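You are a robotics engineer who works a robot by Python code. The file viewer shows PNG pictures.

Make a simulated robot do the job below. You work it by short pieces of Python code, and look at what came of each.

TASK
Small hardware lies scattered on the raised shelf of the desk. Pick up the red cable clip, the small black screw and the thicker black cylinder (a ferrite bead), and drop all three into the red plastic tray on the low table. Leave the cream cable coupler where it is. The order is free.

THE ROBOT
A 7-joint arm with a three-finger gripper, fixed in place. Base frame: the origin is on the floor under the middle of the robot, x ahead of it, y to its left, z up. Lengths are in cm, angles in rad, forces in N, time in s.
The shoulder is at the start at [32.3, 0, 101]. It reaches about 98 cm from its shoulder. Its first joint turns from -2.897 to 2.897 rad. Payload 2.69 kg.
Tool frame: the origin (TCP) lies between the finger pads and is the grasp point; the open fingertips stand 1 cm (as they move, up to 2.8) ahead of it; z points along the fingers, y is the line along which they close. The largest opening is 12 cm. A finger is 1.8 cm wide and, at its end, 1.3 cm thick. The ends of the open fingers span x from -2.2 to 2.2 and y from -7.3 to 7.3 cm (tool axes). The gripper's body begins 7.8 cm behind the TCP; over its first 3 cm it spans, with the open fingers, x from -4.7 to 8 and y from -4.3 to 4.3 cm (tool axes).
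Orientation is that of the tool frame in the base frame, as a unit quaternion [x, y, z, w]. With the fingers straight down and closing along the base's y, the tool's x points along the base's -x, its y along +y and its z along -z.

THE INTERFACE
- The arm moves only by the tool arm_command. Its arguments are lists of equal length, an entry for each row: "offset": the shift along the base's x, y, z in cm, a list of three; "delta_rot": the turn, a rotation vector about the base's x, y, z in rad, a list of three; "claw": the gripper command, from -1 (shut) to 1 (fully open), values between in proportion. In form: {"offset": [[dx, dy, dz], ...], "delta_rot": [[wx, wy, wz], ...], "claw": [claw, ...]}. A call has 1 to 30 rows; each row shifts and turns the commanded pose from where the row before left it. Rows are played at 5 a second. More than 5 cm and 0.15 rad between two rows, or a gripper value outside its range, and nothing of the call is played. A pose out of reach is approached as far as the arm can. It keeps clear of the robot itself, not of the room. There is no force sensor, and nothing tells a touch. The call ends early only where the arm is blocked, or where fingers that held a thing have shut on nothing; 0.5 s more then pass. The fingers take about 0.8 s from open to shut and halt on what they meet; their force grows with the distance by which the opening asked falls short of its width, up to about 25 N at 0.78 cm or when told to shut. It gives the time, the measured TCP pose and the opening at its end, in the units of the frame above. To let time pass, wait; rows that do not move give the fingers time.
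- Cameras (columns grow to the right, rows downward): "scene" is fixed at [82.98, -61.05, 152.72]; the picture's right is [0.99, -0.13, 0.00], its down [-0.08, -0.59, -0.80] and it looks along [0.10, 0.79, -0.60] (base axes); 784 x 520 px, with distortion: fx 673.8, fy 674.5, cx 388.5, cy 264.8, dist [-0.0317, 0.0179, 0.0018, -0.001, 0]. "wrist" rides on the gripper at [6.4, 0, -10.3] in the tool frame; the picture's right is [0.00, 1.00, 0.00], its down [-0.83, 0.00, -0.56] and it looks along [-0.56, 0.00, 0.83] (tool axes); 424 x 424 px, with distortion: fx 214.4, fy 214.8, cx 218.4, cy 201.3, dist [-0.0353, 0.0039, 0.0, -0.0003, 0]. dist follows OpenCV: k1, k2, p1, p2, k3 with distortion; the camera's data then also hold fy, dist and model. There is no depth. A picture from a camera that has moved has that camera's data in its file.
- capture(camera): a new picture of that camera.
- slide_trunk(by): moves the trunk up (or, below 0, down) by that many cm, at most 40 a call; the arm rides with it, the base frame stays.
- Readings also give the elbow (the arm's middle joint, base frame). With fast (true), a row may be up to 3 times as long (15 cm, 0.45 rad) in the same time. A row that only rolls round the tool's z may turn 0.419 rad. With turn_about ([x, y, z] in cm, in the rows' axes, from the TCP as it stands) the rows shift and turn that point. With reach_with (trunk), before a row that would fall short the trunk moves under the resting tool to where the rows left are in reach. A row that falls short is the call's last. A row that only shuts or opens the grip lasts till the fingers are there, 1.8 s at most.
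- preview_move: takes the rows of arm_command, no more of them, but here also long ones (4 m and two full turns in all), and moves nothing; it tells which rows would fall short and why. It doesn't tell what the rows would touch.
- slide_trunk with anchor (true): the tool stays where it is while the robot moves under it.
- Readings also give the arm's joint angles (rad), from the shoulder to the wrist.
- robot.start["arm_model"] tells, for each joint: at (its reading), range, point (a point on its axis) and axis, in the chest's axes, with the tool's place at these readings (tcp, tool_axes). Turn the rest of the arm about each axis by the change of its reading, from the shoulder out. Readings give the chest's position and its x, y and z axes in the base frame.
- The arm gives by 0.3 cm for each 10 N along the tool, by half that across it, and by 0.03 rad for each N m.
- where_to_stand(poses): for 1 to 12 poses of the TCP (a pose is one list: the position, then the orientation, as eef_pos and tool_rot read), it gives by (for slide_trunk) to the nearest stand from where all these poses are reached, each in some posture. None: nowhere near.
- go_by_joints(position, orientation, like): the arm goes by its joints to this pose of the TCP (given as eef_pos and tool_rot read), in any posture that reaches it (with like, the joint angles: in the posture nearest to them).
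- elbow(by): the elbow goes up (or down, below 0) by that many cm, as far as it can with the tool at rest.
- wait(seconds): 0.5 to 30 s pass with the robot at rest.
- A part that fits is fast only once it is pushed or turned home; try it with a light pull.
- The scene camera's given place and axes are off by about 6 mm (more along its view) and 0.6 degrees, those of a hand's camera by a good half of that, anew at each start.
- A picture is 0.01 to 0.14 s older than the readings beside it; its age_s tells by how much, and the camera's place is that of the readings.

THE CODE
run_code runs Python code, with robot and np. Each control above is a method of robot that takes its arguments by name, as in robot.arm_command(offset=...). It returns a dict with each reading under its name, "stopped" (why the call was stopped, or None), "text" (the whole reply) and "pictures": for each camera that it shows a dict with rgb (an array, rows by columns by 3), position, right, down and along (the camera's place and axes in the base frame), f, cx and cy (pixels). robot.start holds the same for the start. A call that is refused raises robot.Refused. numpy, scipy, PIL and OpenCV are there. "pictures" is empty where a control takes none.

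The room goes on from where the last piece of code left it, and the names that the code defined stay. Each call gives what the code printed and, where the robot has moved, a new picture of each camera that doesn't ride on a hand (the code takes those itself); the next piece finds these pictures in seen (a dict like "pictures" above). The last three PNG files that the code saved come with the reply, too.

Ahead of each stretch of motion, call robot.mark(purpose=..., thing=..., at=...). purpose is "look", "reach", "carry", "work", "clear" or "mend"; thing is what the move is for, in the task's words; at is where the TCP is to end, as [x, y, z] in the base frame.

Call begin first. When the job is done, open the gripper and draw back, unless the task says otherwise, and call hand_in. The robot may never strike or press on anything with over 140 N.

Request:
begin()

```text
The code runs in /workdir/runs/start0.
time: 0.0
eef_pos: [56.66, 14.55, 114.4]
tool_rot: [0.0, 1.0, 0.0, 0.0]
finger_gap: 12.0
joint angles: [-0.204, -0.279, 0.255, 1.998, 0.07, 1.415, 0.438]
elbow: [25.11, -0.56, 139.66]
trunk travel left (down, up): [-30.6, 28.0]
chest position: [32.48, -0.05, 100.73]
chest axes: [[1.0, -0.0004, -0.0009], [0.0004, 1.0, -0.0004], [0.0009, 0.0004, 1.0]]
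at 0 s; pictures: scene
```

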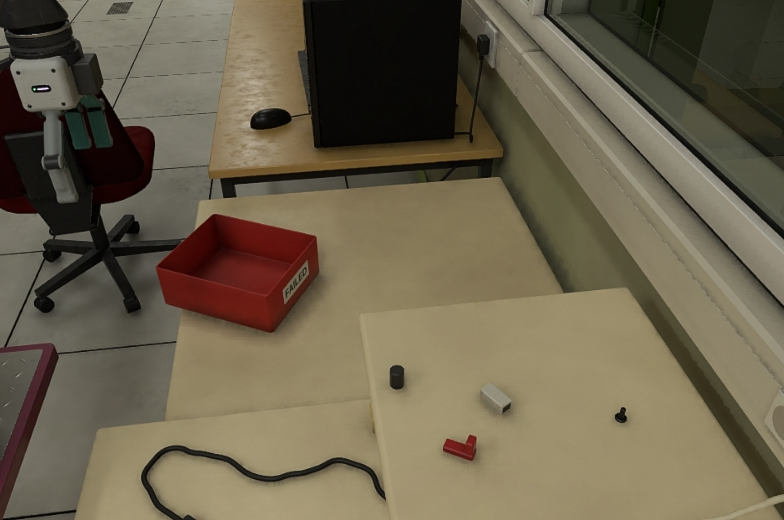

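```python
from PIL import Image
import cv2
print(robot.start.keys())
print(robot.start['arm_model'])
s=robot.capture(camera='scene'); w=robot.capture(camera='wrist')
print(w['text'])
S0=s['pictures']['scene']; W0=w['pictures']['wrist']
print({k:v for k,v in S0.items() if k!='rgb'})
print({k:v for k,v in W0.items() if k!='rgb'})
Image.fromarray(S0['rgb']).resize((1568,1040),Image.LANCZOS).save('s0.png')
Image.fromarray(S0['rgb'][340:490,360:660]).resize((1500,750),Image.BICUBIC).save('s0c.png')
Image.fromarray(W0['rgb']).resize((848,848),Image.LANCZOS).save('w0.png')
```

```text
dict_keys(['stopped', 'text', 'time', 'eef_pos', 'tool_rot', 'finger_gap', 'joint angles', 'elbow', 'trunk travel left (down, up)', 'chest position', 'chest axes', 'pictures', 'arm_model'])
{'at': [-0.2042, -0.27995, 0.25412, 1.99858, 0.07034, 1.41476, 0.43825], 'range': [[-2.86234, 2.86234], [-1.46608, 2.05949], [-2.56563, 2.56563], [0.03491, 2.56563], [-2.86234, 2.86234], [-2.00713, 2.00713], [-3.00197, 3.00197]], 'point': [[-0.07, -0.03, -15.63], [-0.09, -0.04, 0.15], [-3.28, -0.7, 11.46], [-7.42, -0.58, 38.87], [2.96, 4.58, 40.95], [24.12, 14.49, 37.3], [24.13, 14.49, 30.3]], 'axis': [[0.0009, 0.0004, -1.0], [-0.2028, 0.9792, 0.0002], [-0.2714, -0.0564, 0.9608], [-0.4328, 0.8988, -0.0695], [0.8948, 0.4189, -0.1544], [-0.424, 0.9057, -0.0001], [0.0008, 0.0003, -1.0]], 'slides': [False, False, False, False, False, False, False], 'tcp': [24.14, 14.5, 13.76], 'tool_axes': [[-1.0, 0.0003, -0.0008], [0.0003, 1.0, 0.0003], [0.0008, 0.0003, -1.0]]}
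taken
{'position': array([ 82.98, -61.05, 152.72]), 'right': array([ 0.9915, -0.1303,  0.    ]), 'down': array([-0.0781, -0.5946, -0.8002]), 'along': array([ 0.1043,  0.7934, -0.5997]), 'f': 673.8, 'cx': 388.5, 'cy': 264.8, 'fy': 674.5, 'dist': array([-0.0317,  0.0179,  0.0018, -0.001 ,  0.    ]), 'model': 'radial', 'age_s': 0.083}
{'position': array([ 50.19,  14.54, 124.73]), 'right': array([-4.1e-03,  1.0e+00,  4.0e-04]), 'down': array([0.8322, 0.0032, 0.5544]), 'along': array([ 0.5544,  0.0026, -0.8322]), 'f': 214.4, 'cx': 218.4, 'cy': 201.3, 'fy': 214.8, 'dist': array([-0.0353,  0.0039,  0.    , -0.0003,  0.    ]), 'model': 'radial', 'age_s': 0.094}
at 0 s; pictures: s0.png, s0c.png, w0.png
```

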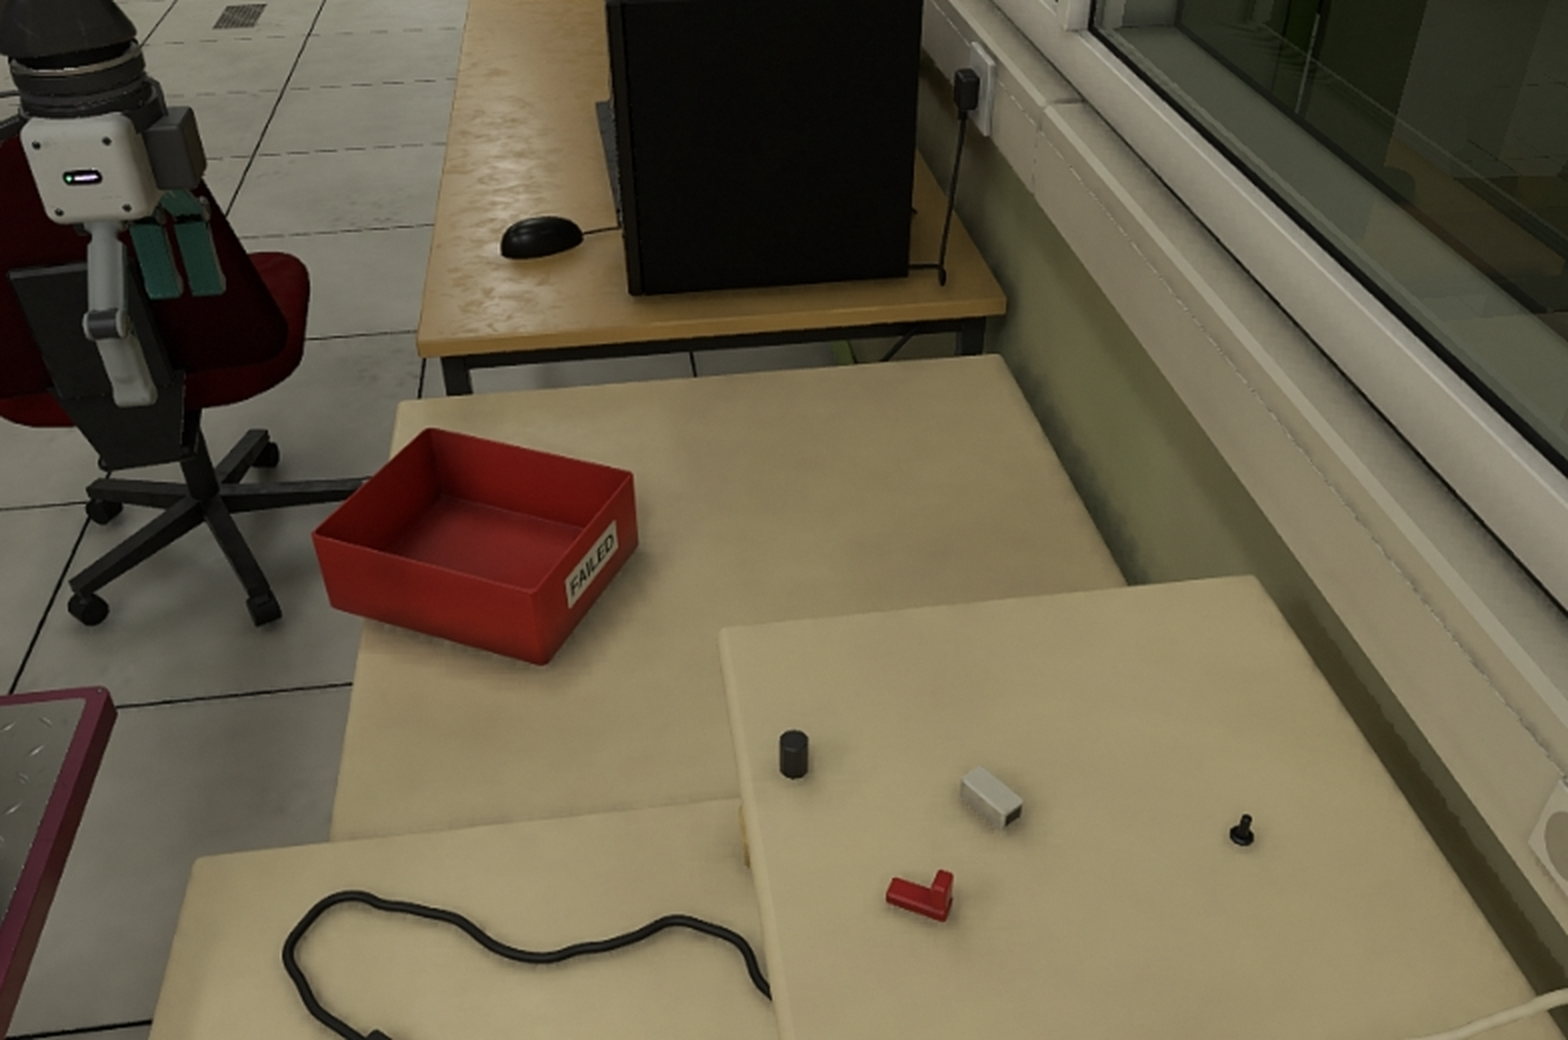

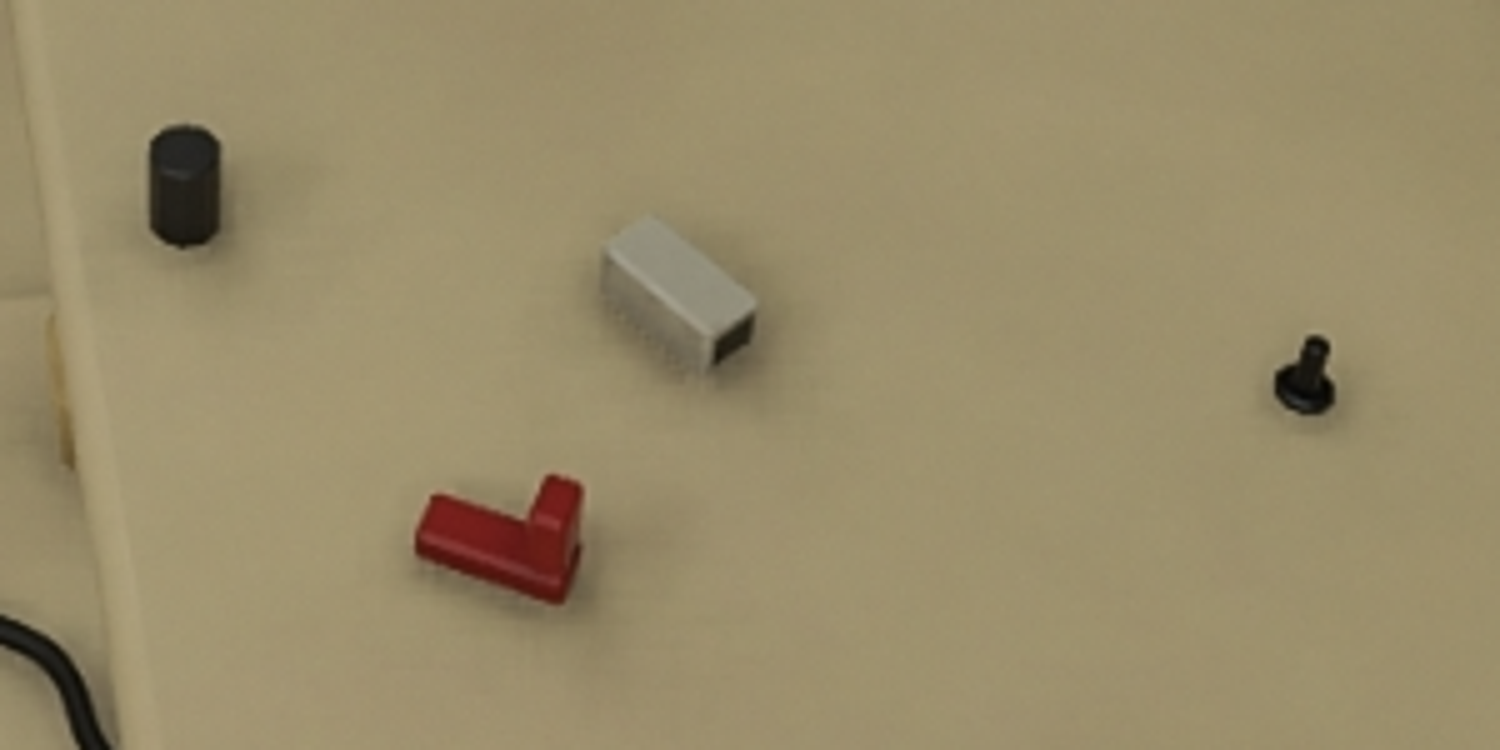

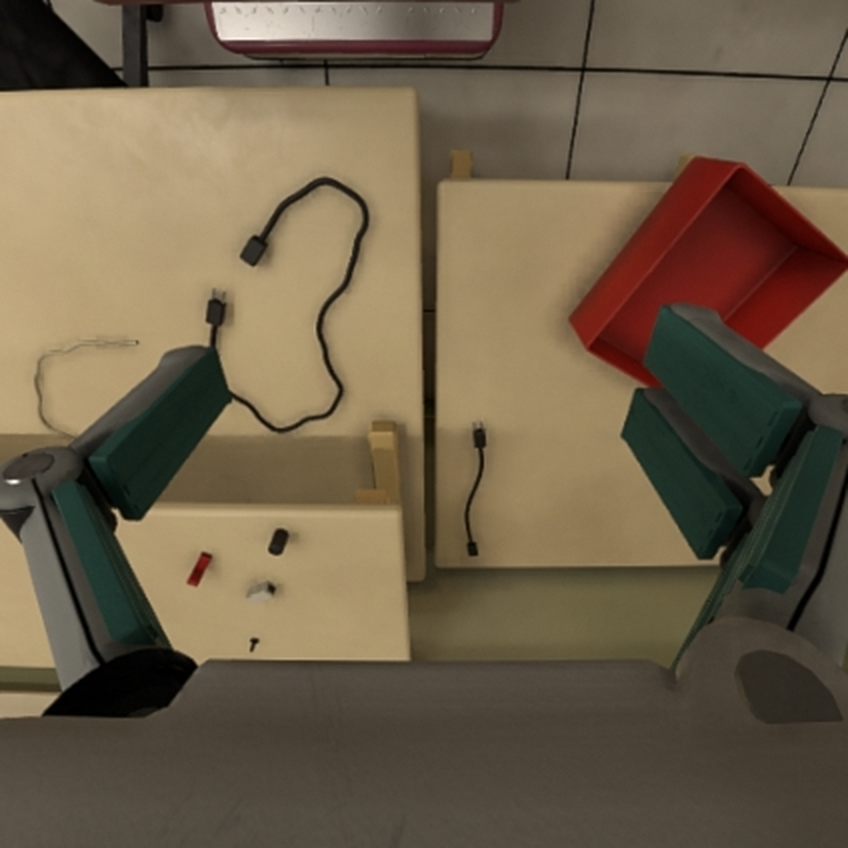

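```python
from scipy.spatial.transform import Rotation as Rot
def KD(P): return np.array([[P['f'],0,P['cx']],[0,P.get('fy',P['f']),P['cy']],[0,0,1.]]), np.array(P['dist'],float)
def Rm(P): return np.array([P['right'],P['down'],P['along']],float)
def ray(P,uv):
    K,D=KD(P)
    n=cv2.undistortPoints(np.array([[uv]],float),K,D)[0,0]
    d=Rm(P).T@np.array([n[0],n[1],1.]); return np.array(P['position'],float), d/np.linalg.norm(d)
def proj(P,X):
    K,D=KD(P); X=np.atleast_2d(np.array(X,float))
    c=(X-P['position'])@Rm(P).T
    return cv2.projectPoints(c,np.zeros(3),np.zeros(3),K,D)[0][:,0]
def onz(P,uv,z):
    o,d=ray(P,uv); return o+d*(z-o[2])/d[2]
def tri(obs):
    A=np.zeros((3,3));b=np.zeros(3);rs=[ray(P,uv) for P,uv in obs]
    for o,d in rs:
        M=np.eye(3)-np.outer(d,d);A+=M;b+=M@o
    X=np.linalg.solve(A,b)
    return X,[round(float(np.linalg.norm(np.cross(X-o,d))),2) for o,d in rs]
def crop(P,x0,y0,x1,y1,k,name,marks=None):
    im=cv2.resize(np.ascontiguousarray(P['rgb'][y0:y1,x0:x1]),None,fx=k,fy=k,interpolation=cv2.INTER_CUBIC)
    st=10 if k>=6 else 20
    for x in range((x0//st+1)*st,x1,st):
        X=int((x-x0+.5)*k); cv2.line(im,(X,0),(X,8),(0,255,255),1); cv2.putText(im,str(x),(X-12,20),0,.4,(0,255,255),1)
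    for y in range((y0//st+1)*st,y1,st):
        Y=int((y-y0+.5)*k); cv2.line(im,(0,Y),(8,Y),(0,255,255),1); cv2.putText(im,str(y),(10,Y+4),0,.4,(0,255,255),1)
    if marks is not None:
        for u,v in marks: cv2.circle(im,(int((u-x0+.5)*k),int((v-y0+.5)*k)),2,(0,255,0),-1)
    Image.fromarray(im).save(name)
np.set_printoptions(precision=2,suppress=True)
h=lambda u,v:((u+.5)/2-.5,(v+.5)/2-.5)
for n,a,b in [('bead',(794,754),(278,542)),('clip',(920,898),(199,569)),('coupler',(992,797),(261,591)),('screw',(1242,832),(254,643)),('shelfcorner',(722,630),(401,505)),('deskcorner',(195,860),(415,89)),
   ('trayA',(314,534),(693,157)),('trayA2',(314,534),(740,164)),('trayB',(430,429),(847,262)),('trayD',(537,592),(570,320)),('trayD2',(537,592),(586,346))]:
    print(n,*tri([(S0,h(*a)),(W0,h(*b))]))
crop(W0,80,240,220,340,8,'a.png')
crop(W0,270,60,424,210,6,'b.png')
```

```text
bead [91.48 -3.92 92.28] [0.06, 0.06]
clip [ 96.98 -15.23  92.07] [0.08, 0.08]
coupler [102.63  -8.63  91.71] [0.27, 0.27]
screw [116.54 -13.05  91.57] [0.22, 0.22]
shelfcorner [88.24 10.63 89.76] [0.37, 0.37]
deskcorner [47.2  12.18 69.98] [0.13, 0.13]
trayA [53.58 38.65 80.35] [1.1, 1.1]
trayA2 [53.14 44.7  76.81] [0.22, 0.22]
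trayB [62.6  60.53 77.44] [0.04, 0.04]
trayD [72.37 31.96 76.07] [2.01, 2.01]
trayD2 [73.78 33.26 76.58] [0.12, 0.12]
at 0 s; pictures: a.png, b.png
```

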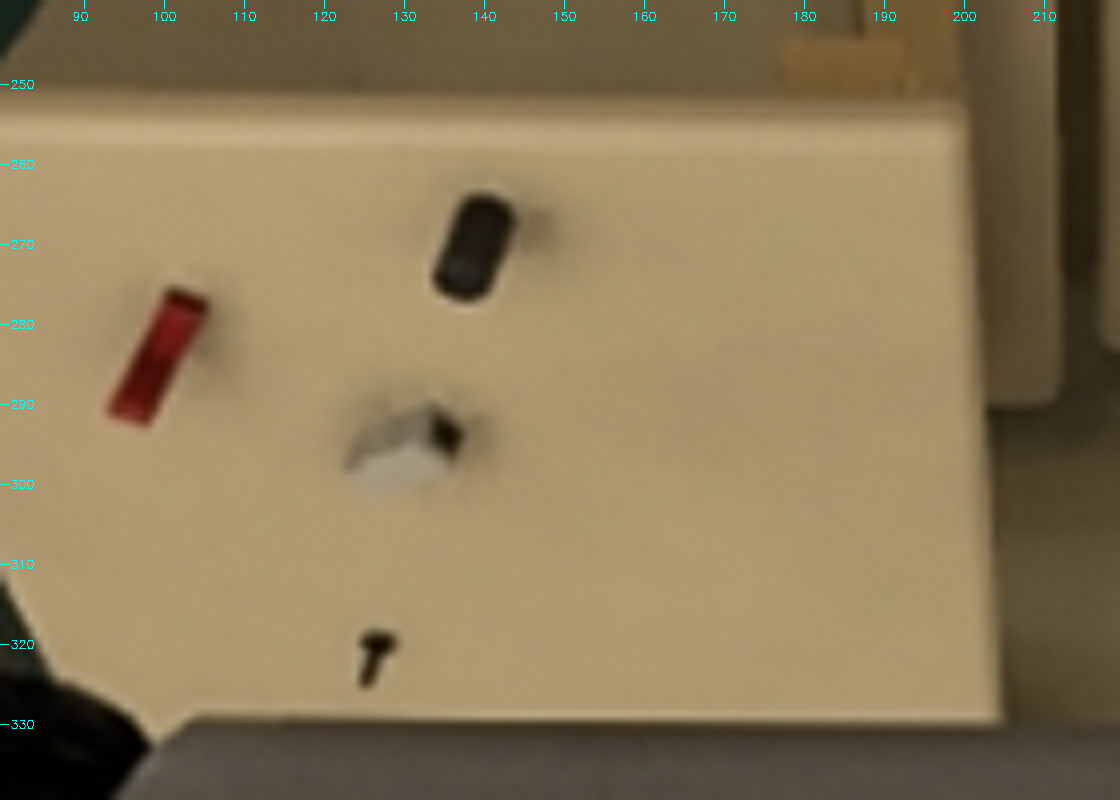

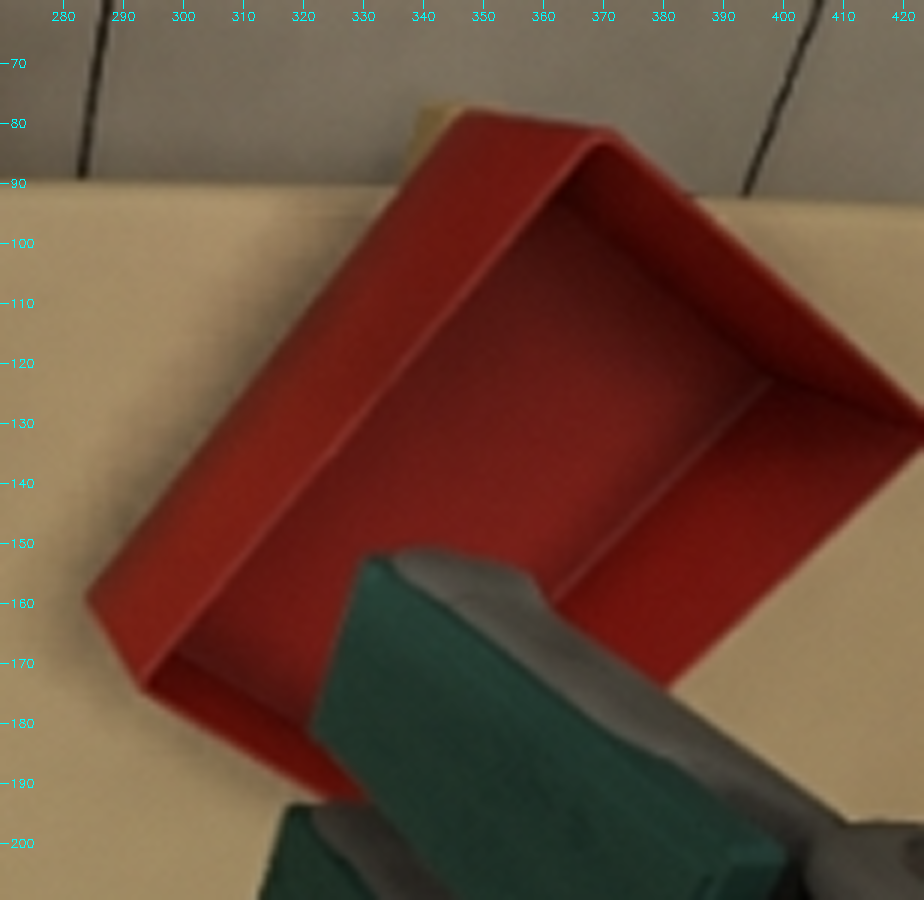

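```python
c5=lambda u,v:((u+.5)/5-.5+360,(v+.5)/5-.5+340)
c8=lambda u,v:((u+.5)/8-.5+80,(v+.5)/8-.5+240)
c6=lambda u,v:((u+.5)/6-.5+270,(v+.5)/6-.5+60)
for n,a,b in [('bead top',(185,150),(464,277)),('bead bot',(185,221),(486,217)),('screw top',(1317,345),(367,682)),('screw head',(1305,388),(378,642)),('clip top',(555,498),(130,413)),('clip end',(428,517),(185,310))]:
    print(n,*tri([(S0,c5(*a)),(W0,c8(*b))]))
print('tray bottom D',*tri([(S0,h(545,664)),(W0,c6(86,598))]))
print('tray bottom A',*tri([(S0,h(332,606)),(W0,c6(464,107))]))
for p in [(314,534),(430,429),(633,473),(537,592)]: print(onz(S0,h(*p),76.9))
print('shelf',[onz(S0,h(*p),91) for p in [(725,630),(1255,576),(1568,1020),(785,1030)]])
print('clip',[onz(S0,c5(*p),91.8) for p in [(417,537),(436,494),(565,583),(582,545)]])
def quat(yaw,tilt=0,az=None):
    R=Rot.from_euler('z',yaw)*Rot.from_quat([0,1,0,0])
    az=yaw if az is None else az
    R=Rot.from_rotvec(-tilt*np.array([-np.sin(az),np.cos(az),0]))*R
    return R
for n,p in [('bead',[91.5,-3.9,93]),('clip',[97,-15.2,93]),('screw',[116.5,-13,93]),('tray',[68,47,73])]:
    for t in [0,.2,.4,.6]:
        r=robot.where_to_stand(poses=[p+list(quat(0,t).as_quat())])
        print(n,t,r['text'])
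crop(S0,0,40,140,220,6,'a.png')
```

```text
bead top [91.42 -3.83 93.35] [0.13, 0.13]
bead bot [91.48 -3.92 91.06] [0.04, 0.04]
screw top [116.54 -13.03  92.7 ] [0.29, 0.29]
screw head [116.52 -13.1   91.24] [0.32, 0.32]
clip top [ 97.88 -15.55  93.66] [0.15, 0.15]
clip end [ 95.5  -14.03  91.57] [0.1, 0.1]
tray bottom D [73.66 33.16 68.14] [0.05, 0.05]
tray bottom A [53.04 44.54 68.04] [0.11, 0.11]
[53.03 44.36 76.9 ]
[62.47 61.47 76.9 ]
[83.15 50.52 76.9 ]
[73.89 33.   76.9 ]
shelf [array([88.59,  9.62, 91.  ]), array([127.74,  10.51,  91.  ]), array([128.9 , -26.61,  91.  ]), array([ 88.55, -21.69,  91.  ])]
clip [array([ 95.19, -14.62,  91.8 ]), array([ 95.84, -13.51,  91.8 ]), array([ 98.17, -16.26,  91.8 ]), array([ 98.77, -15.31,  91.8 ])]
bead 0 by: 0.0
bead 0.2 by: 0.0
bead 0.4 by: 0.0
bead 0.6 by: 0.0
clip 0 by: 0.0
clip 0.2 by: 0.0
clip 0.4 by: 0.0
clip 0.6 by: 0.0
screw 0 by: None
screw 0.2 by: None
screw 0.4 by: None
screw 0.6 by: None
tray 0 by: 0.0
tray 0.2 by: 0.0
tray 0.4 by: 0.0
tray 0.6 by: 0.0
at 0 s; pictures: scene, a.png
```

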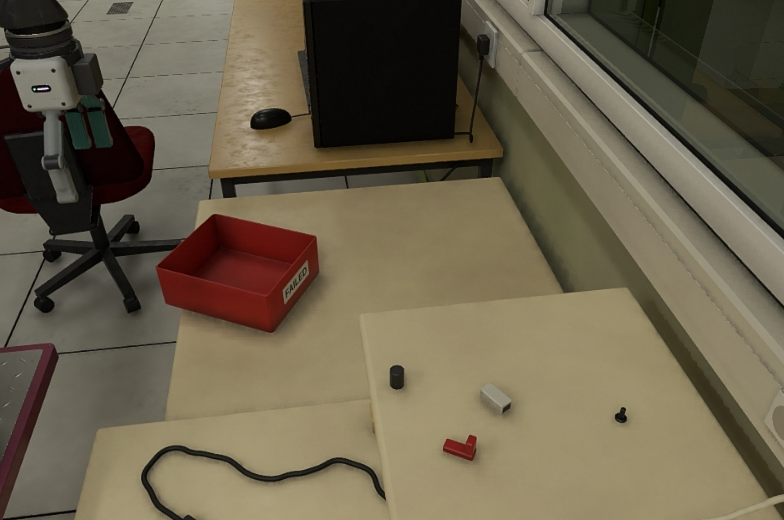

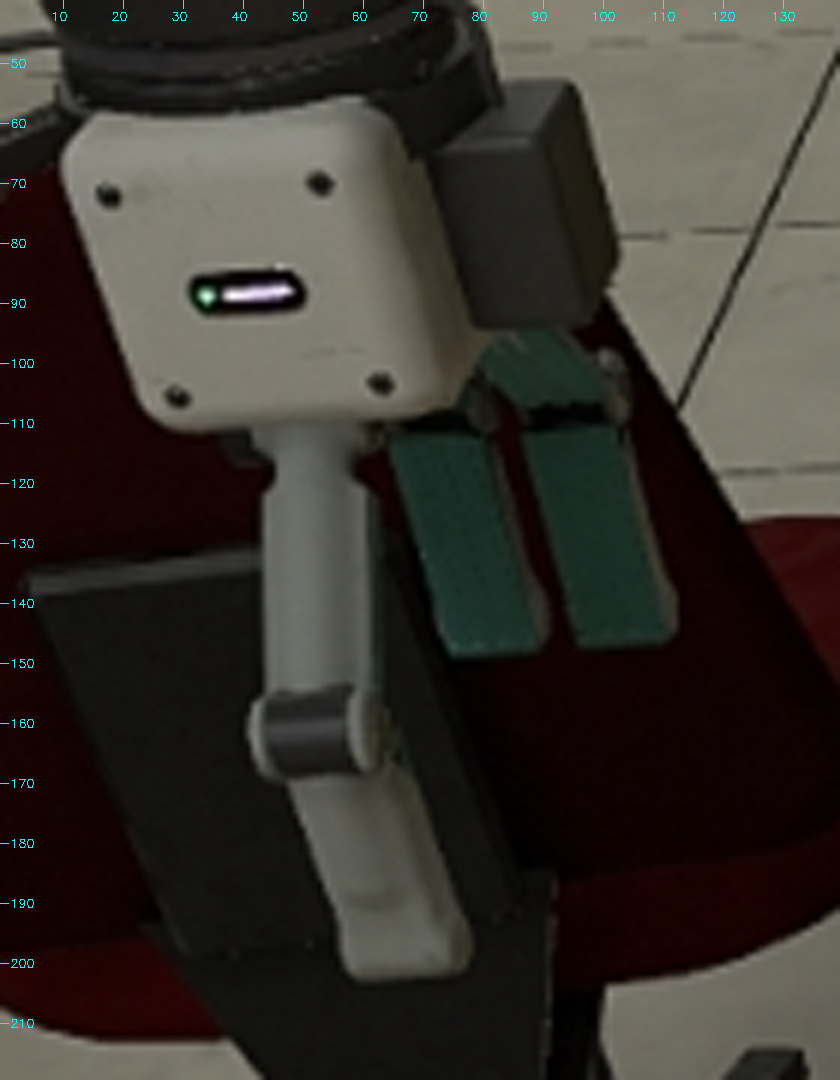

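```python
az=np.arctan2(-13,116.5-32.4)
for t in [.5,.55,.6,.65,.7,.75,.8,.9,1.0]:
    r=robot.where_to_stand(poses=[[116.5-1.5*np.sin(t),-12.9,93]+list(quat(az,t).as_quat())])
    print(t,r['text'])
p0=np.array(robot.start['eef_pos']);R0=Rot.from_quat(robot.start['tool_rot'])
for t in [.4,.5,.6,.7,.8]:
    r=robot.preview_move(offset=[list(np.array([116.5-1.5*np.sin(t),-12.9,93])-p0)],delta_rot=[list((quat(az,t)*R0.inv()).as_rotvec())],claw=[0])
    print(t,r['text'])
```

```text
0.5 by: None
0.55 by: None
0.6 by: None
0.65 by: -10.0
0.7 by: -10.0
0.75 by: -10.0
0.8 by: -10.0
0.9 by: -10.0
1.0 by: -10.0
0.4 would fall short: row 1 (row 1: the arm is stretched; short by 3.0 cm and 0.017 rad; no clear posture reaches the last pose from here; it does with the tool turned by [-0.087, -0.524, 0.0] rad about the base axes; with reach_with the robot looks for a place from which the rows are in reach)
0.5 every row is in reach
0.6 every row is in reach
0.7 every row is in reach
0.8 every row is in reach
at 0 s; pictures: scene
```

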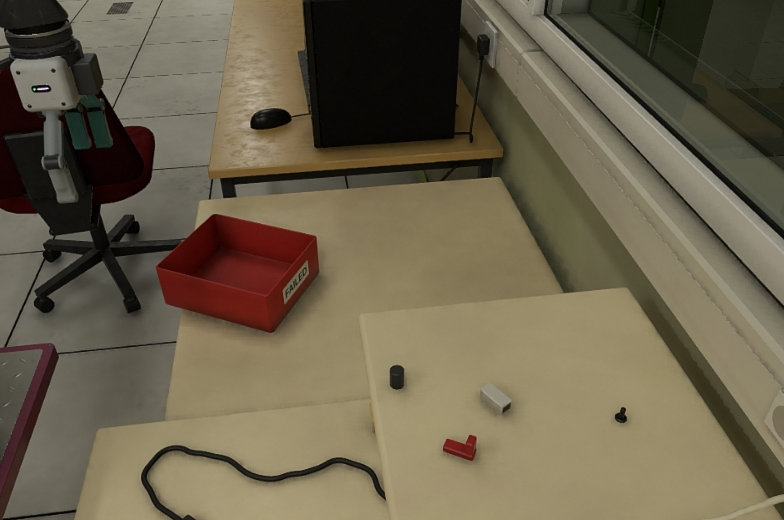

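```python
from scipy.spatial.transform import Slerp
from scipy.interpolate import BSpline
cur={'p':np.array(robot.start['eef_pos'],float),'R':Rot.from_quat(robot.start['tool_rot']),'g':12.0}
def plan(ctrl,R=None,g=None,vmax=4.5,acc=1.5,rwin=(0,1),gwin=(0,1),start=None):
    """ctrl: control points of a smooth curve (last one is the goal)"""
    st=start or cur
    R=st['R'] if R is None else R; g=st['g'] if g is None else g
    C=np.vstack([st['p']]+[np.array(c,float) for c in ctrl]); k=min(2,len(C)-1)
    kn=np.r_[[0]*k,np.linspace(0,1,len(C)-k+1),[1]*k]
    X=BSpline(kn,C,k)(np.linspace(0,1,1000)); s=np.r_[0,np.cumsum(np.linalg.norm(np.diff(X,axis=0),axis=1))]; L=s[-1]
    sl=Slerp([0,1],Rot.concatenate([st['R'],R]))
    for n in range(1,80):
        i=np.arange(n); v=np.minimum(vmax,np.minimum((i+.7)*acc,(n-i-.5)*acc))
        if v.sum()<L: continue
        f=np.r_[0,np.cumsum(v)]/v.sum(); f[-1]=1
        P=np.array([np.interp(f*L,s,X[:,j]) for j in range(3)]).T
        Rs=sl(np.clip((f-rwin[0])/(rwin[1]-rwin[0]),0,1))
        dr=(Rs[1:]*Rs[:-1].inv()).as_rotvec()
        if np.linalg.norm(dr,axis=1).max()<.14: break
    G=st['g']+(g-st['g'])*np.clip((f[1:]-gwin[0])/(gwin[1]-gwin[0]),0,1)
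    return dict(offset=np.diff(P,axis=0).tolist(),delta_rot=dr.tolist(),claw=np.clip(G/6-1,-1,1).tolist()),P,{'p':P[-1],'R':R,'g':g}
def go(*a,**k):
    rows,P,end=plan(*a,**k)
    assert len(rows['claw'])<=30,len(rows['claw'])
    t=robot.preview_move(**rows)['text']
    assert 'every row is in reach' in t,t
    r=robot.arm_command(**rows); cur.update(end)
    print(r['text']); print('stopped',r['stopped'],'aim',end['p'],'rot err',(Rot.from_quat(r['tool_rot'])*end['R'].inv()).as_rotvec()*1000,'mrad')
    return r
def grip(g):
    r=robot.arm_command(offset=[[0,0,0]],delta_rot=[[0,0,0]],claw=[g/6-1]); cur['g']=g
    print(r['text'],r['stopped']); return r
shots={}
def snap(name,r=None):
    W=robot.capture(camera='wrist')['pictures']['wrist']; S=robot.capture(camera='scene')['pictures']['scene']
    shots[name]=dict(W=W,S=S,r=r); return W,S
robot.mark(purpose='reach',thing='ferrite bead',at=[91.45,-3.9,94.2])
r=go([[88,-2.5,110],[91.45,-3.9,100.5]],R=quat(0),g=5.0,gwin=(0,.8))
W1,S1=snap('bead_pre',r)
crop(W1,0,0,424,424,2.5,'a.png')
crop(S1,320,220,520,480,4,'b.png')
```

```text
time: 3.7
eef_pos: [91.28, -3.85, 100.63]
tool_rot: [-0.002, 1.0, 0.0, 0.0]
finger_gap: 5.0
joint angles: [0.068, 0.581, 0.003, 1.309, -0.002, 1.248, -0.068]
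elbow: [57.02, -1.74, 131.53]
joints allow a turn about the tool's z of: [3.665, -3.491]
trunk travel left (down, up): [-30.6, 28.0]
chest position: [32.52, -0.06, 100.72]
chest axes: [[1.0, 0.0, -0.0013], [0.0, 1.0, -0.0001], [0.0013, 0.0001, 1.0]]
stopped None aim [ 91.45  -3.9  100.5 ] rot err [0. 0. 4.] mrad
at 4 s; pictures: scene, a.png, b.png
```

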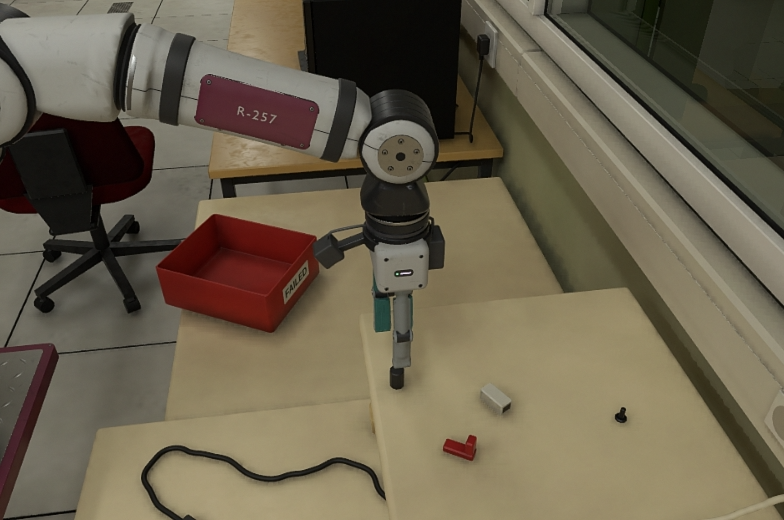

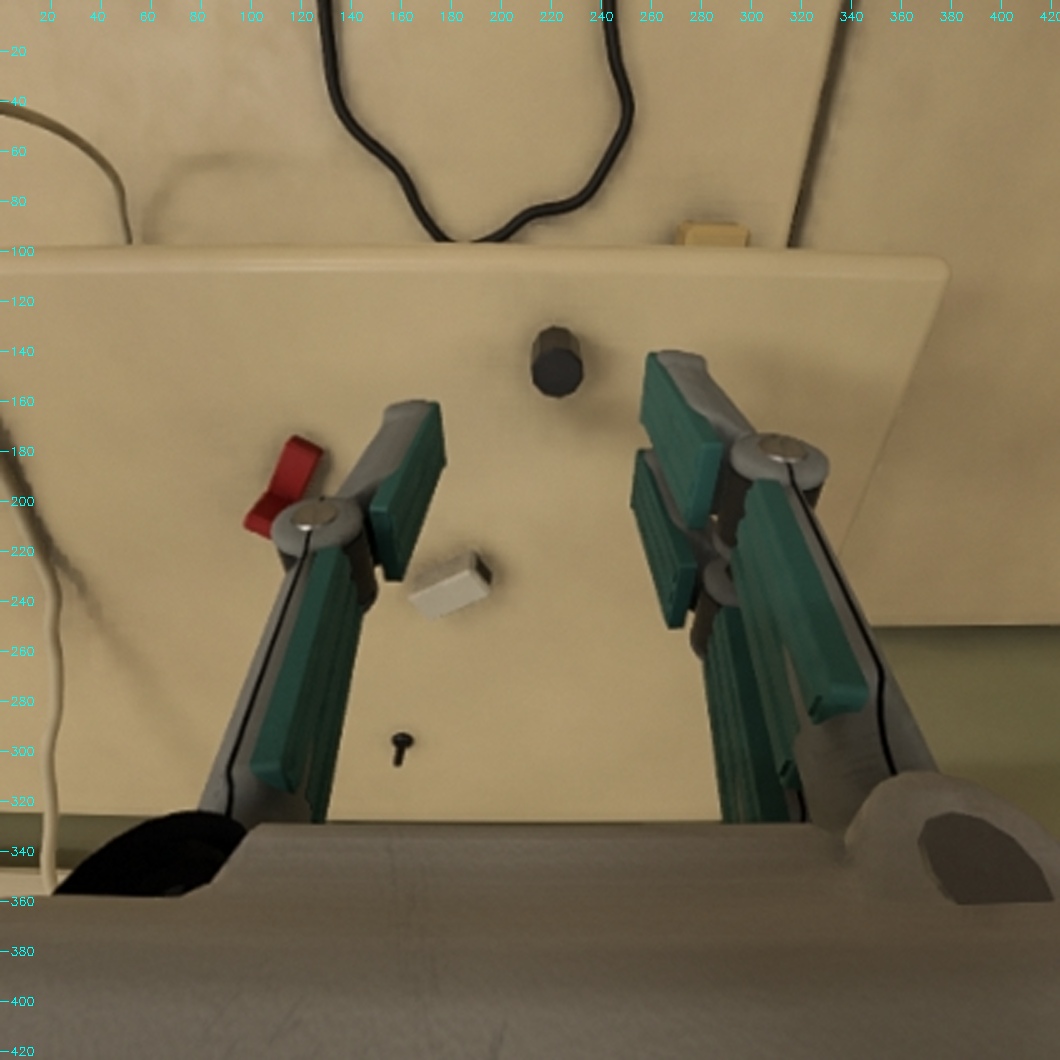

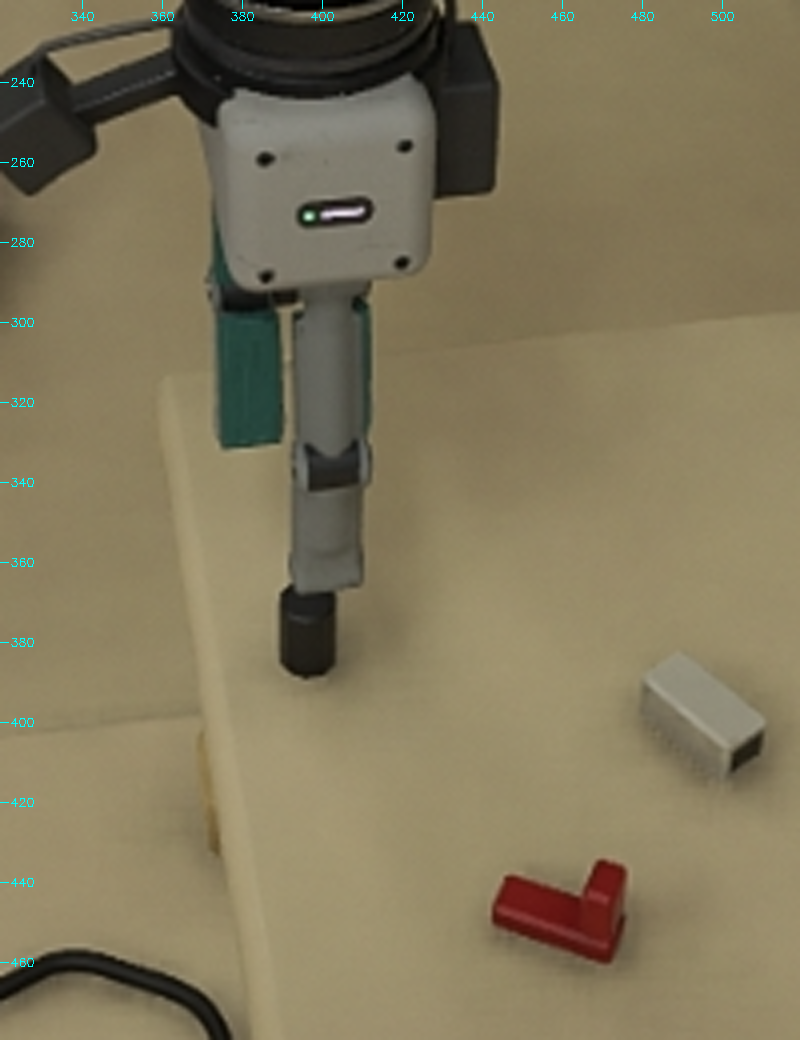

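```python
crop(W1,150,115,290,215,8,'a.png')
crop(W1,85,165,205,315,7,'b.png')
crop(S1,365,245,445,395,7,'c.png')
```

```text
at 4 s; pictures: a.png, b.png, c.png
```

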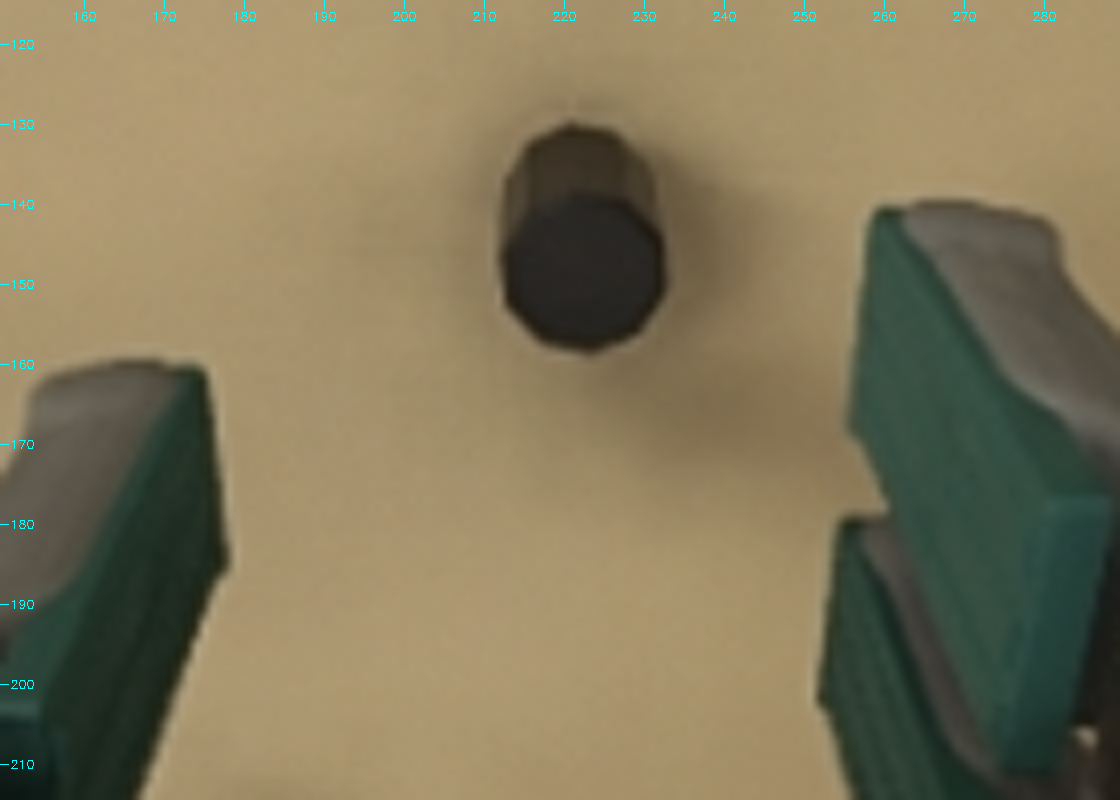

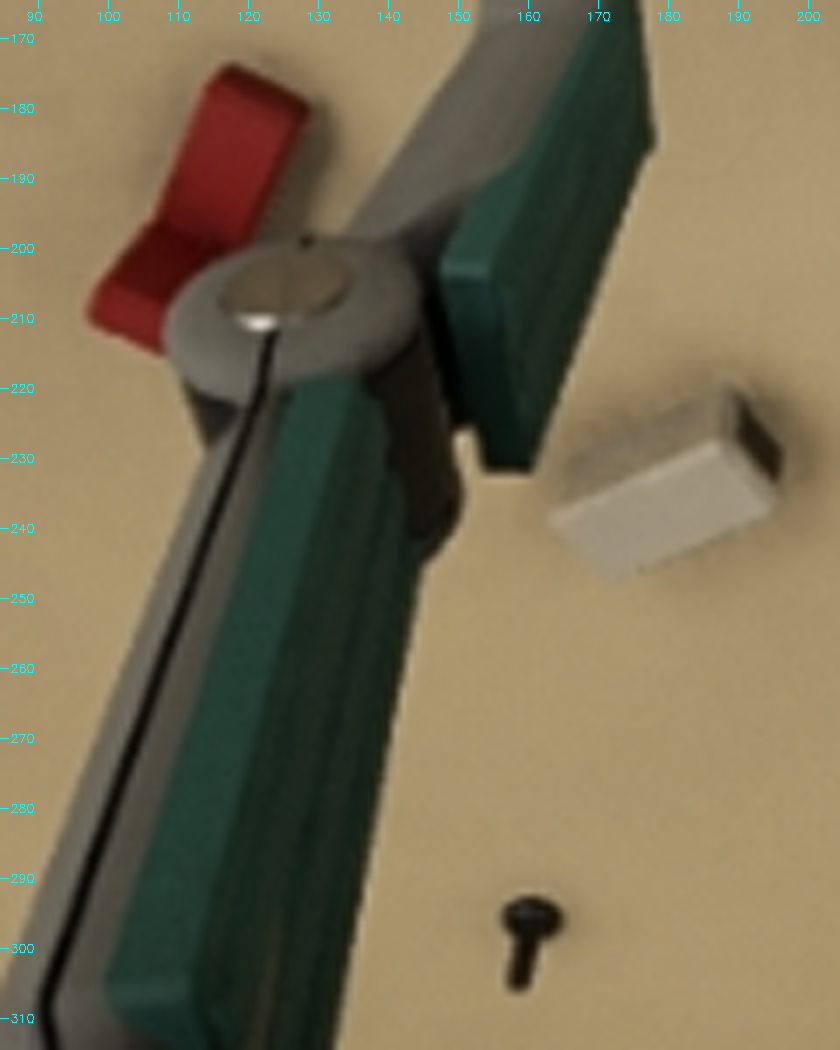

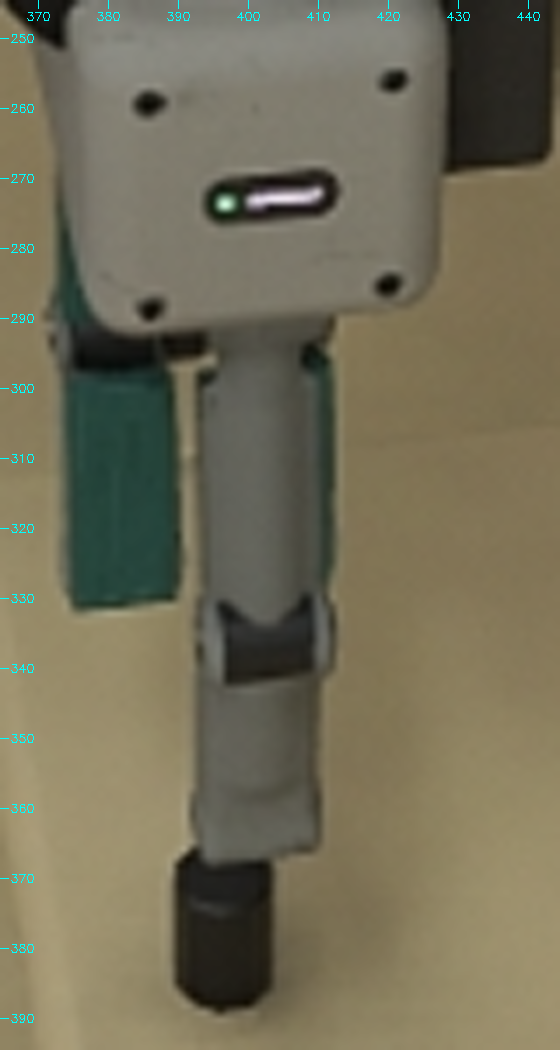

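```python
from scipy.optimize import least_squares
def cc(x0,y0,k): return lambda u,v:((u+.5)/k-.5+x0,(v+.5)/k-.5+y0)
shots['start']=dict(W=W0,S=S0,r=robot.start)
OBS=[] # (shot, cam, name, uv, sigma)
def ob(shot,cam,f,d,s=.6):
    for n,uv in d.items(): OBS.append((shot,cam,n,np.array(f(*uv)),s))
ob('start','S',c5,dict(beadtop=(185,150),beadbot=(185,221),screwtop=(1317,345),screwhead=(1305,388),cA=(603,248),cB=(651,215),cC=(757,299),cD=(709,336)))
ob('start','W',c8,dict(beadtop=(464,277),beadbot=(486,217),screwtop=(367,682),screwhead=(378,642)))
ob('start','S',h,dict(tA=(314,534),tB=(430,429),tD=(537,592),tDb=(545,664),tAb=(332,606)),1.0)
ob('start','W',c6,dict(tA=(603,133),tB=(930,432),tD=(143,686),tDb=(86,598),tAb=(464,107)),1.0)
ob('bead_pre','W',cc(150,115,8),dict(beadtop=(584,272),beadbot=(579,199)))
ob('bead_pre','W',cc(85,165,7),dict(screwtop=(518,982),screwhead=(532,918),cA=(717,440),cB=(778,503),cC=(614,580),cD=(551,517)))
# finger pad tip corners: name F|x|side|gap
ob('bead_pre','W',cc(150,115,8),{'F|2.2|1|5':(872,207),'F|0.4|1|5':(849,430),'F|-0.4|1|5':(839,518),'F|-2.2|1|5':(817,700),'F|0.9|-1|5':(206,367),'F|-0.9|-1|5':(230,570)},1.0)
ob('start','W',h,{'F|2.2|1|12':(661,305),'F|0.4|1|12':(643,364),'F|-0.4|1|12':(636,388),'F|-2.2|1|12':(621,435),'F|0.9|-1|12':(216,347),'F|-0.9|-1|12':(233,397)},1.2)
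ob('bead_pre','S',cc(365,245,7),{'F|2.2|1|5':(70,611),'F|0.4|1|5':(180,601)},.8)
ob('start','S',cc(0,40,6),{'F|2.2|1|12':(446,657),'F|0.4|1|12':(541,651),'F|-0.4|1|12':(579,648),'F|-2.2|1|12':(672,642)},.8)
ob('bead_pre','S',cc(365,245,7),dict(T1=(149,103),T2=(393,80),T3=(151,308),T4=(388,285),T5=(226,202)),.3)
ob('start','S',cc(0,40,6),dict(T1=(109,196),T2=(320,183),T3=(177,397),T4=(381,383),T5=(206,295)),.3)
def corr(P,c):
    Q=dict(P); R=Rm(P); Q['position']=P['position']+R.T@c[:3]
    R2=Rot.from_rotvec(c[3:]).as_matrix()@R; Q['right'],Q['down'],Q['along']=R2; return Q
def BA(vert=[('beadtop','beadbot'),('screwtop','screwhead')]):
    global CS,CW,PT,TIP
    names=sorted({o[2] for o in OBS if not o[2].startswith('F|')}); gaps=sorted({float(o[2].split('|')[3]) for o in OBS if o[2].startswith('F|')})
    x0=[np.zeros(12)]
    for n in names:
        if n[0]=='T': x0.append([0,-4,-10])
        else: x0.append(tri([(shots[o[0]][o[1]],o[3]) for o in OBS if o[2]==n])[0])
    x0.append([2.]*len(gaps)); x0.append([0,0]); x0=np.concatenate(x0)
    def un(x): return x[:6],x[6:12],{n:x[12+3*i:15+3*i] for i,n in enumerate(names)},dict(zip(gaps,x[12+3*len(names):-2]))
    def res(x):
        cs,cw,pt,tip=un(x); out=[]
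        for sh,cam,n,uv,s in OBS:
            r=shots[sh]['r']
            if n.startswith('F|'):
                _,fx,sd,g=n.split('|'); fx=float(fx); ins={2.2:-1,.4:1,.9:-1}[abs(fx)]*np.sign(fx)
                X=np.array([fx+ins*x[-1],float(sd)*(float(g)/2+x[-2]),tip[float(g)]])
            else: X=pt[n]
            if n[0] in 'FT': X=Rot.from_quat(r['tool_rot']).apply(X)+r['eef_pos']
            out+=list((proj(corr(shots[sh][cam],cs if cam=='S' else cw),X)[0]-uv)/s)
        out+=list(cs/np.array([.4,.4,.7,.007,.007,.007]))+list(cw/np.array([.25,.25,.35,.004,.004,.004]))+[(tip[12.]-1)/.1,x[-1]/.1,x[-2]/.05]
        for a,b in vert: out+=list((pt[a]-pt[b])[:2]/.03)
        return np.array(out)
    f=least_squares(res,x0,loss='soft_l1'); CS,CW,PT,TIP=un(f.x)
    sd=un(np.sqrt(np.diag(np.linalg.inv(f.jac.T@f.jac))))
    print('rms',np.sqrt(np.mean(f.fun**2)),'CS',CS[:3],CS[3:]*1e3,'CW',CW[:3],CW[3:]*1e3,TIP,f.x[-2:])
    for n in names: print(n,PT[n],sd[2][n])
    print([(o[:3],f.fun[2*i:2*i+2].round(1)) for i,o in enumerate(OBS) if np.abs(f.fun[2*i:2*i+2]).max()>2])
BA()
```

```text
rms 0.602700465467709 CS [ 0.11 -0.19  2.04] [  1.84   1.6  -11.37] CW [ 0.03 -0.2   0.56] [ 6.94 -5.74  0.99] {5.0: np.float64(2.461434383213909), 12.0: np.float64(0.9600159654277658)} [-0.01 -0.  ]
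T1 [  1.59  -4.21 -12.81] [0.07 0.19 0.15]
T2 [ -1.79  -4.15 -12.77] [0.07 0.19 0.16]
T3 [ 1.61 -4.21 -9.22] [0.07 0.19 0.16]
T4 [-1.78 -4.19 -9.21] [0.06 0.19 0.16]
T5 [  0.55  -4.28 -11.03] [0.07 0.19 0.16]
beadbot [91.42 -3.33 91.08] [0.07 0.05 0.21]
beadtop [91.42 -3.33 93.45] [0.07 0.05 0.2 ]
cA [100.74  -6.98  92.54] [0.12 0.07 0.2 ]
cB [102.12  -6.1   92.49] [0.13 0.07 0.21]
cC [103.91  -8.96  92.47] [0.14 0.07 0.2 ]
cD [102.52  -9.84  92.42] [0.13 0.07 0.2 ]
screwhead [116.01 -12.37  91.2 ] [0.2  0.08 0.22]
screwtop [116.01 -12.37  92.68] [0.2  0.08 0.22]
tA [53.61 44.66 77.18] [0.18 0.5  0.57]
tAb [53.53 44.34 68.74] [0.2  0.53 0.65]
tB [63.04 61.13 77.24] [0.21 0.78 0.69]
tD [74.09 33.51 76.85] [0.19 0.36 0.44]
tDb [73.83 33.29 68.55] [0.21 0.41 0.53]
[(('start', 'W', 'F|-0.9|-1|12'), array([0.8, 2. ]))]
at 4 s; pictures: none, as the robot has not moved
```

```python
robot.mark(purpose='reach',thing='ferrite bead',at=[91.45,-3.35,94.4])
r=go([[91.52,-3.37,98],[91.52,-3.37,94.35]],g=4.2,acc=1.2)
W2,S2=snap('bead_at',r)
crop(W2,140,120,300,240,7,'a.png')
crop(S2,365,280,445,420,7,'b.png')
```

```text
time: 5.1
eef_pos: [91.48, -3.48, 94.46]
tool_rot: [-0.001, 1.0, 0.0, -0.002]
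finger_gap: 4.14
joint angles: [0.058, 0.634, 0.003, 1.401, -0.002, 1.108, -0.056]
elbow: [58.4, -1.58, 130.19]
joints allow a turn about the tool's z of: [3.665, -3.491]
trunk travel left (down, up): [-30.6, 28.0]
chest position: [32.53, -0.06, 100.71]
chest axes: [[1.0, 0.0, -0.0013], [0.0, 1.0, -0.0001], [0.0013, 0.0001, 1.0]]
stopped None aim [91.52 -3.37 94.35] rot err [0. 4. 2.] mrad
at 5 s; pictures: scene, a.png, b.png
```

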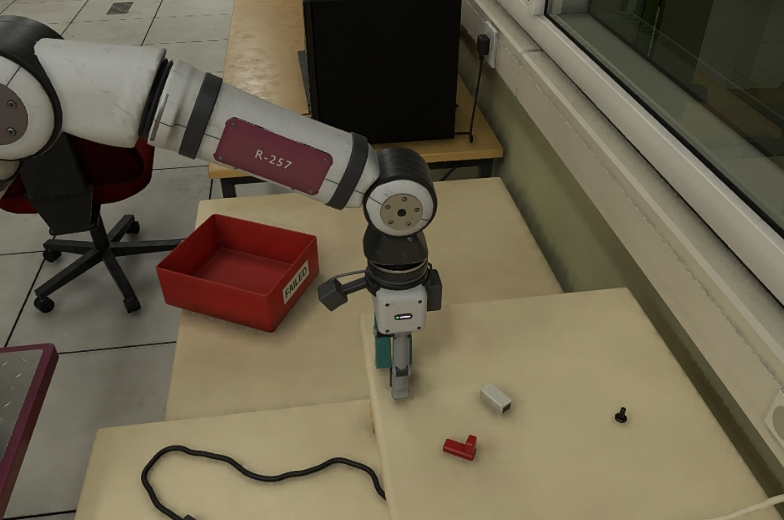

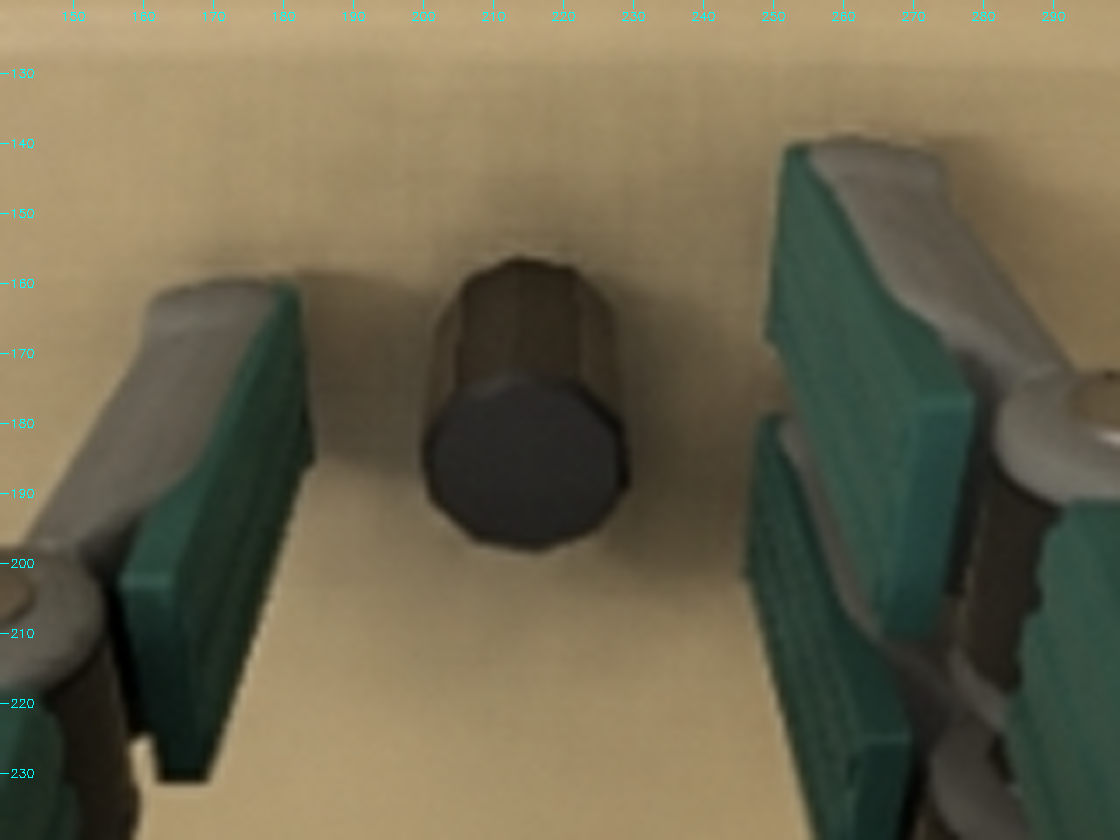

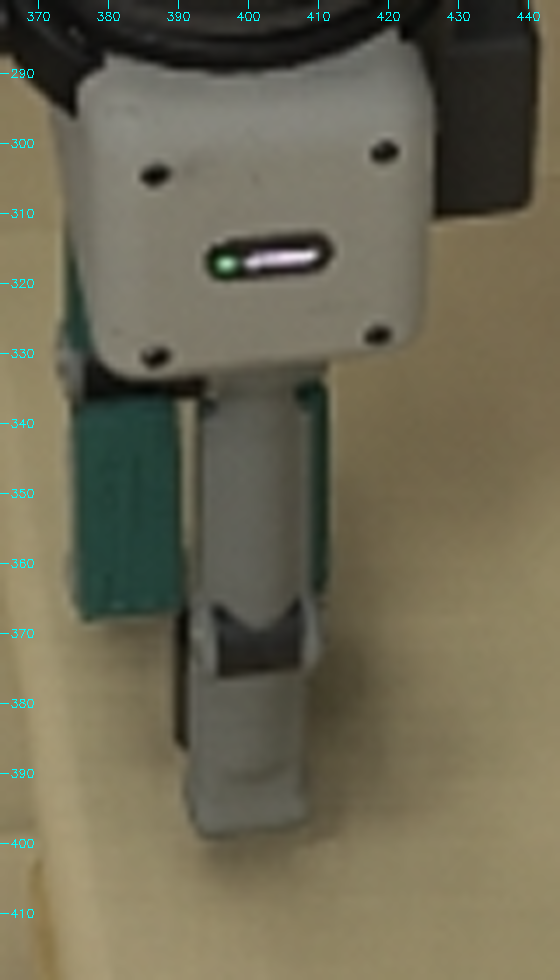

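```python
ob('bead_at','W',cc(140,120,7),dict(beadtop=(526,463),beadbot=(523,341)))
ob('bead_at','W',cc(140,120,7),{'F|2.2|1|4.14':(783,144),'F|0.4|1|4.14':(765,338),'F|-0.4|1|4.14':(757,416),'F|-2.2|1|4.14':(742,576),'F|0.9|-1|4.14':(299,284),'F|-0.9|-1|4.14':(317,460)},1.0)
ob('bead_at','S',cc(365,280,7),dict(T1=(155,174),T2=(385,151),T3=(156,357),T4=(378,335),T5=(227,263)),.3)
ob('bead_at','S',cc(365,280,7),{'F|2.2|1|4.14':(79,622),'F|0.4|1|4.14':(181,612)},.8)
r=grip(0.6)
W3,S3=snap('bead_grip',r)
crop(W3,140,120,300,240,7,'a.png')
crop(W2,20,180,220,340,6,'b.png')
```

```text
time: 5.9
eef_pos: [91.36, -3.33, 94.46]
tool_rot: [-0.001, 1.0, 0.0, -0.003]
finger_gap: 1.65
joint angles: [0.059, 0.634, 0.003, 1.401, -0.002, 1.11, -0.058]
elbow: [58.4, -1.58, 130.19]
joints allow a turn about the tool's z of: [3.665, -3.491]
trunk travel left (down, up): [-30.6, 28.0]
chest position: [32.53, -0.06, 100.71]
chest axes: [[1.0, 0.0, -0.0013], [0.0, 1.0, -0.0001], [0.0013, 0.0001, 1.0]] None
at 6 s; pictures: scene, a.png, b.png
```

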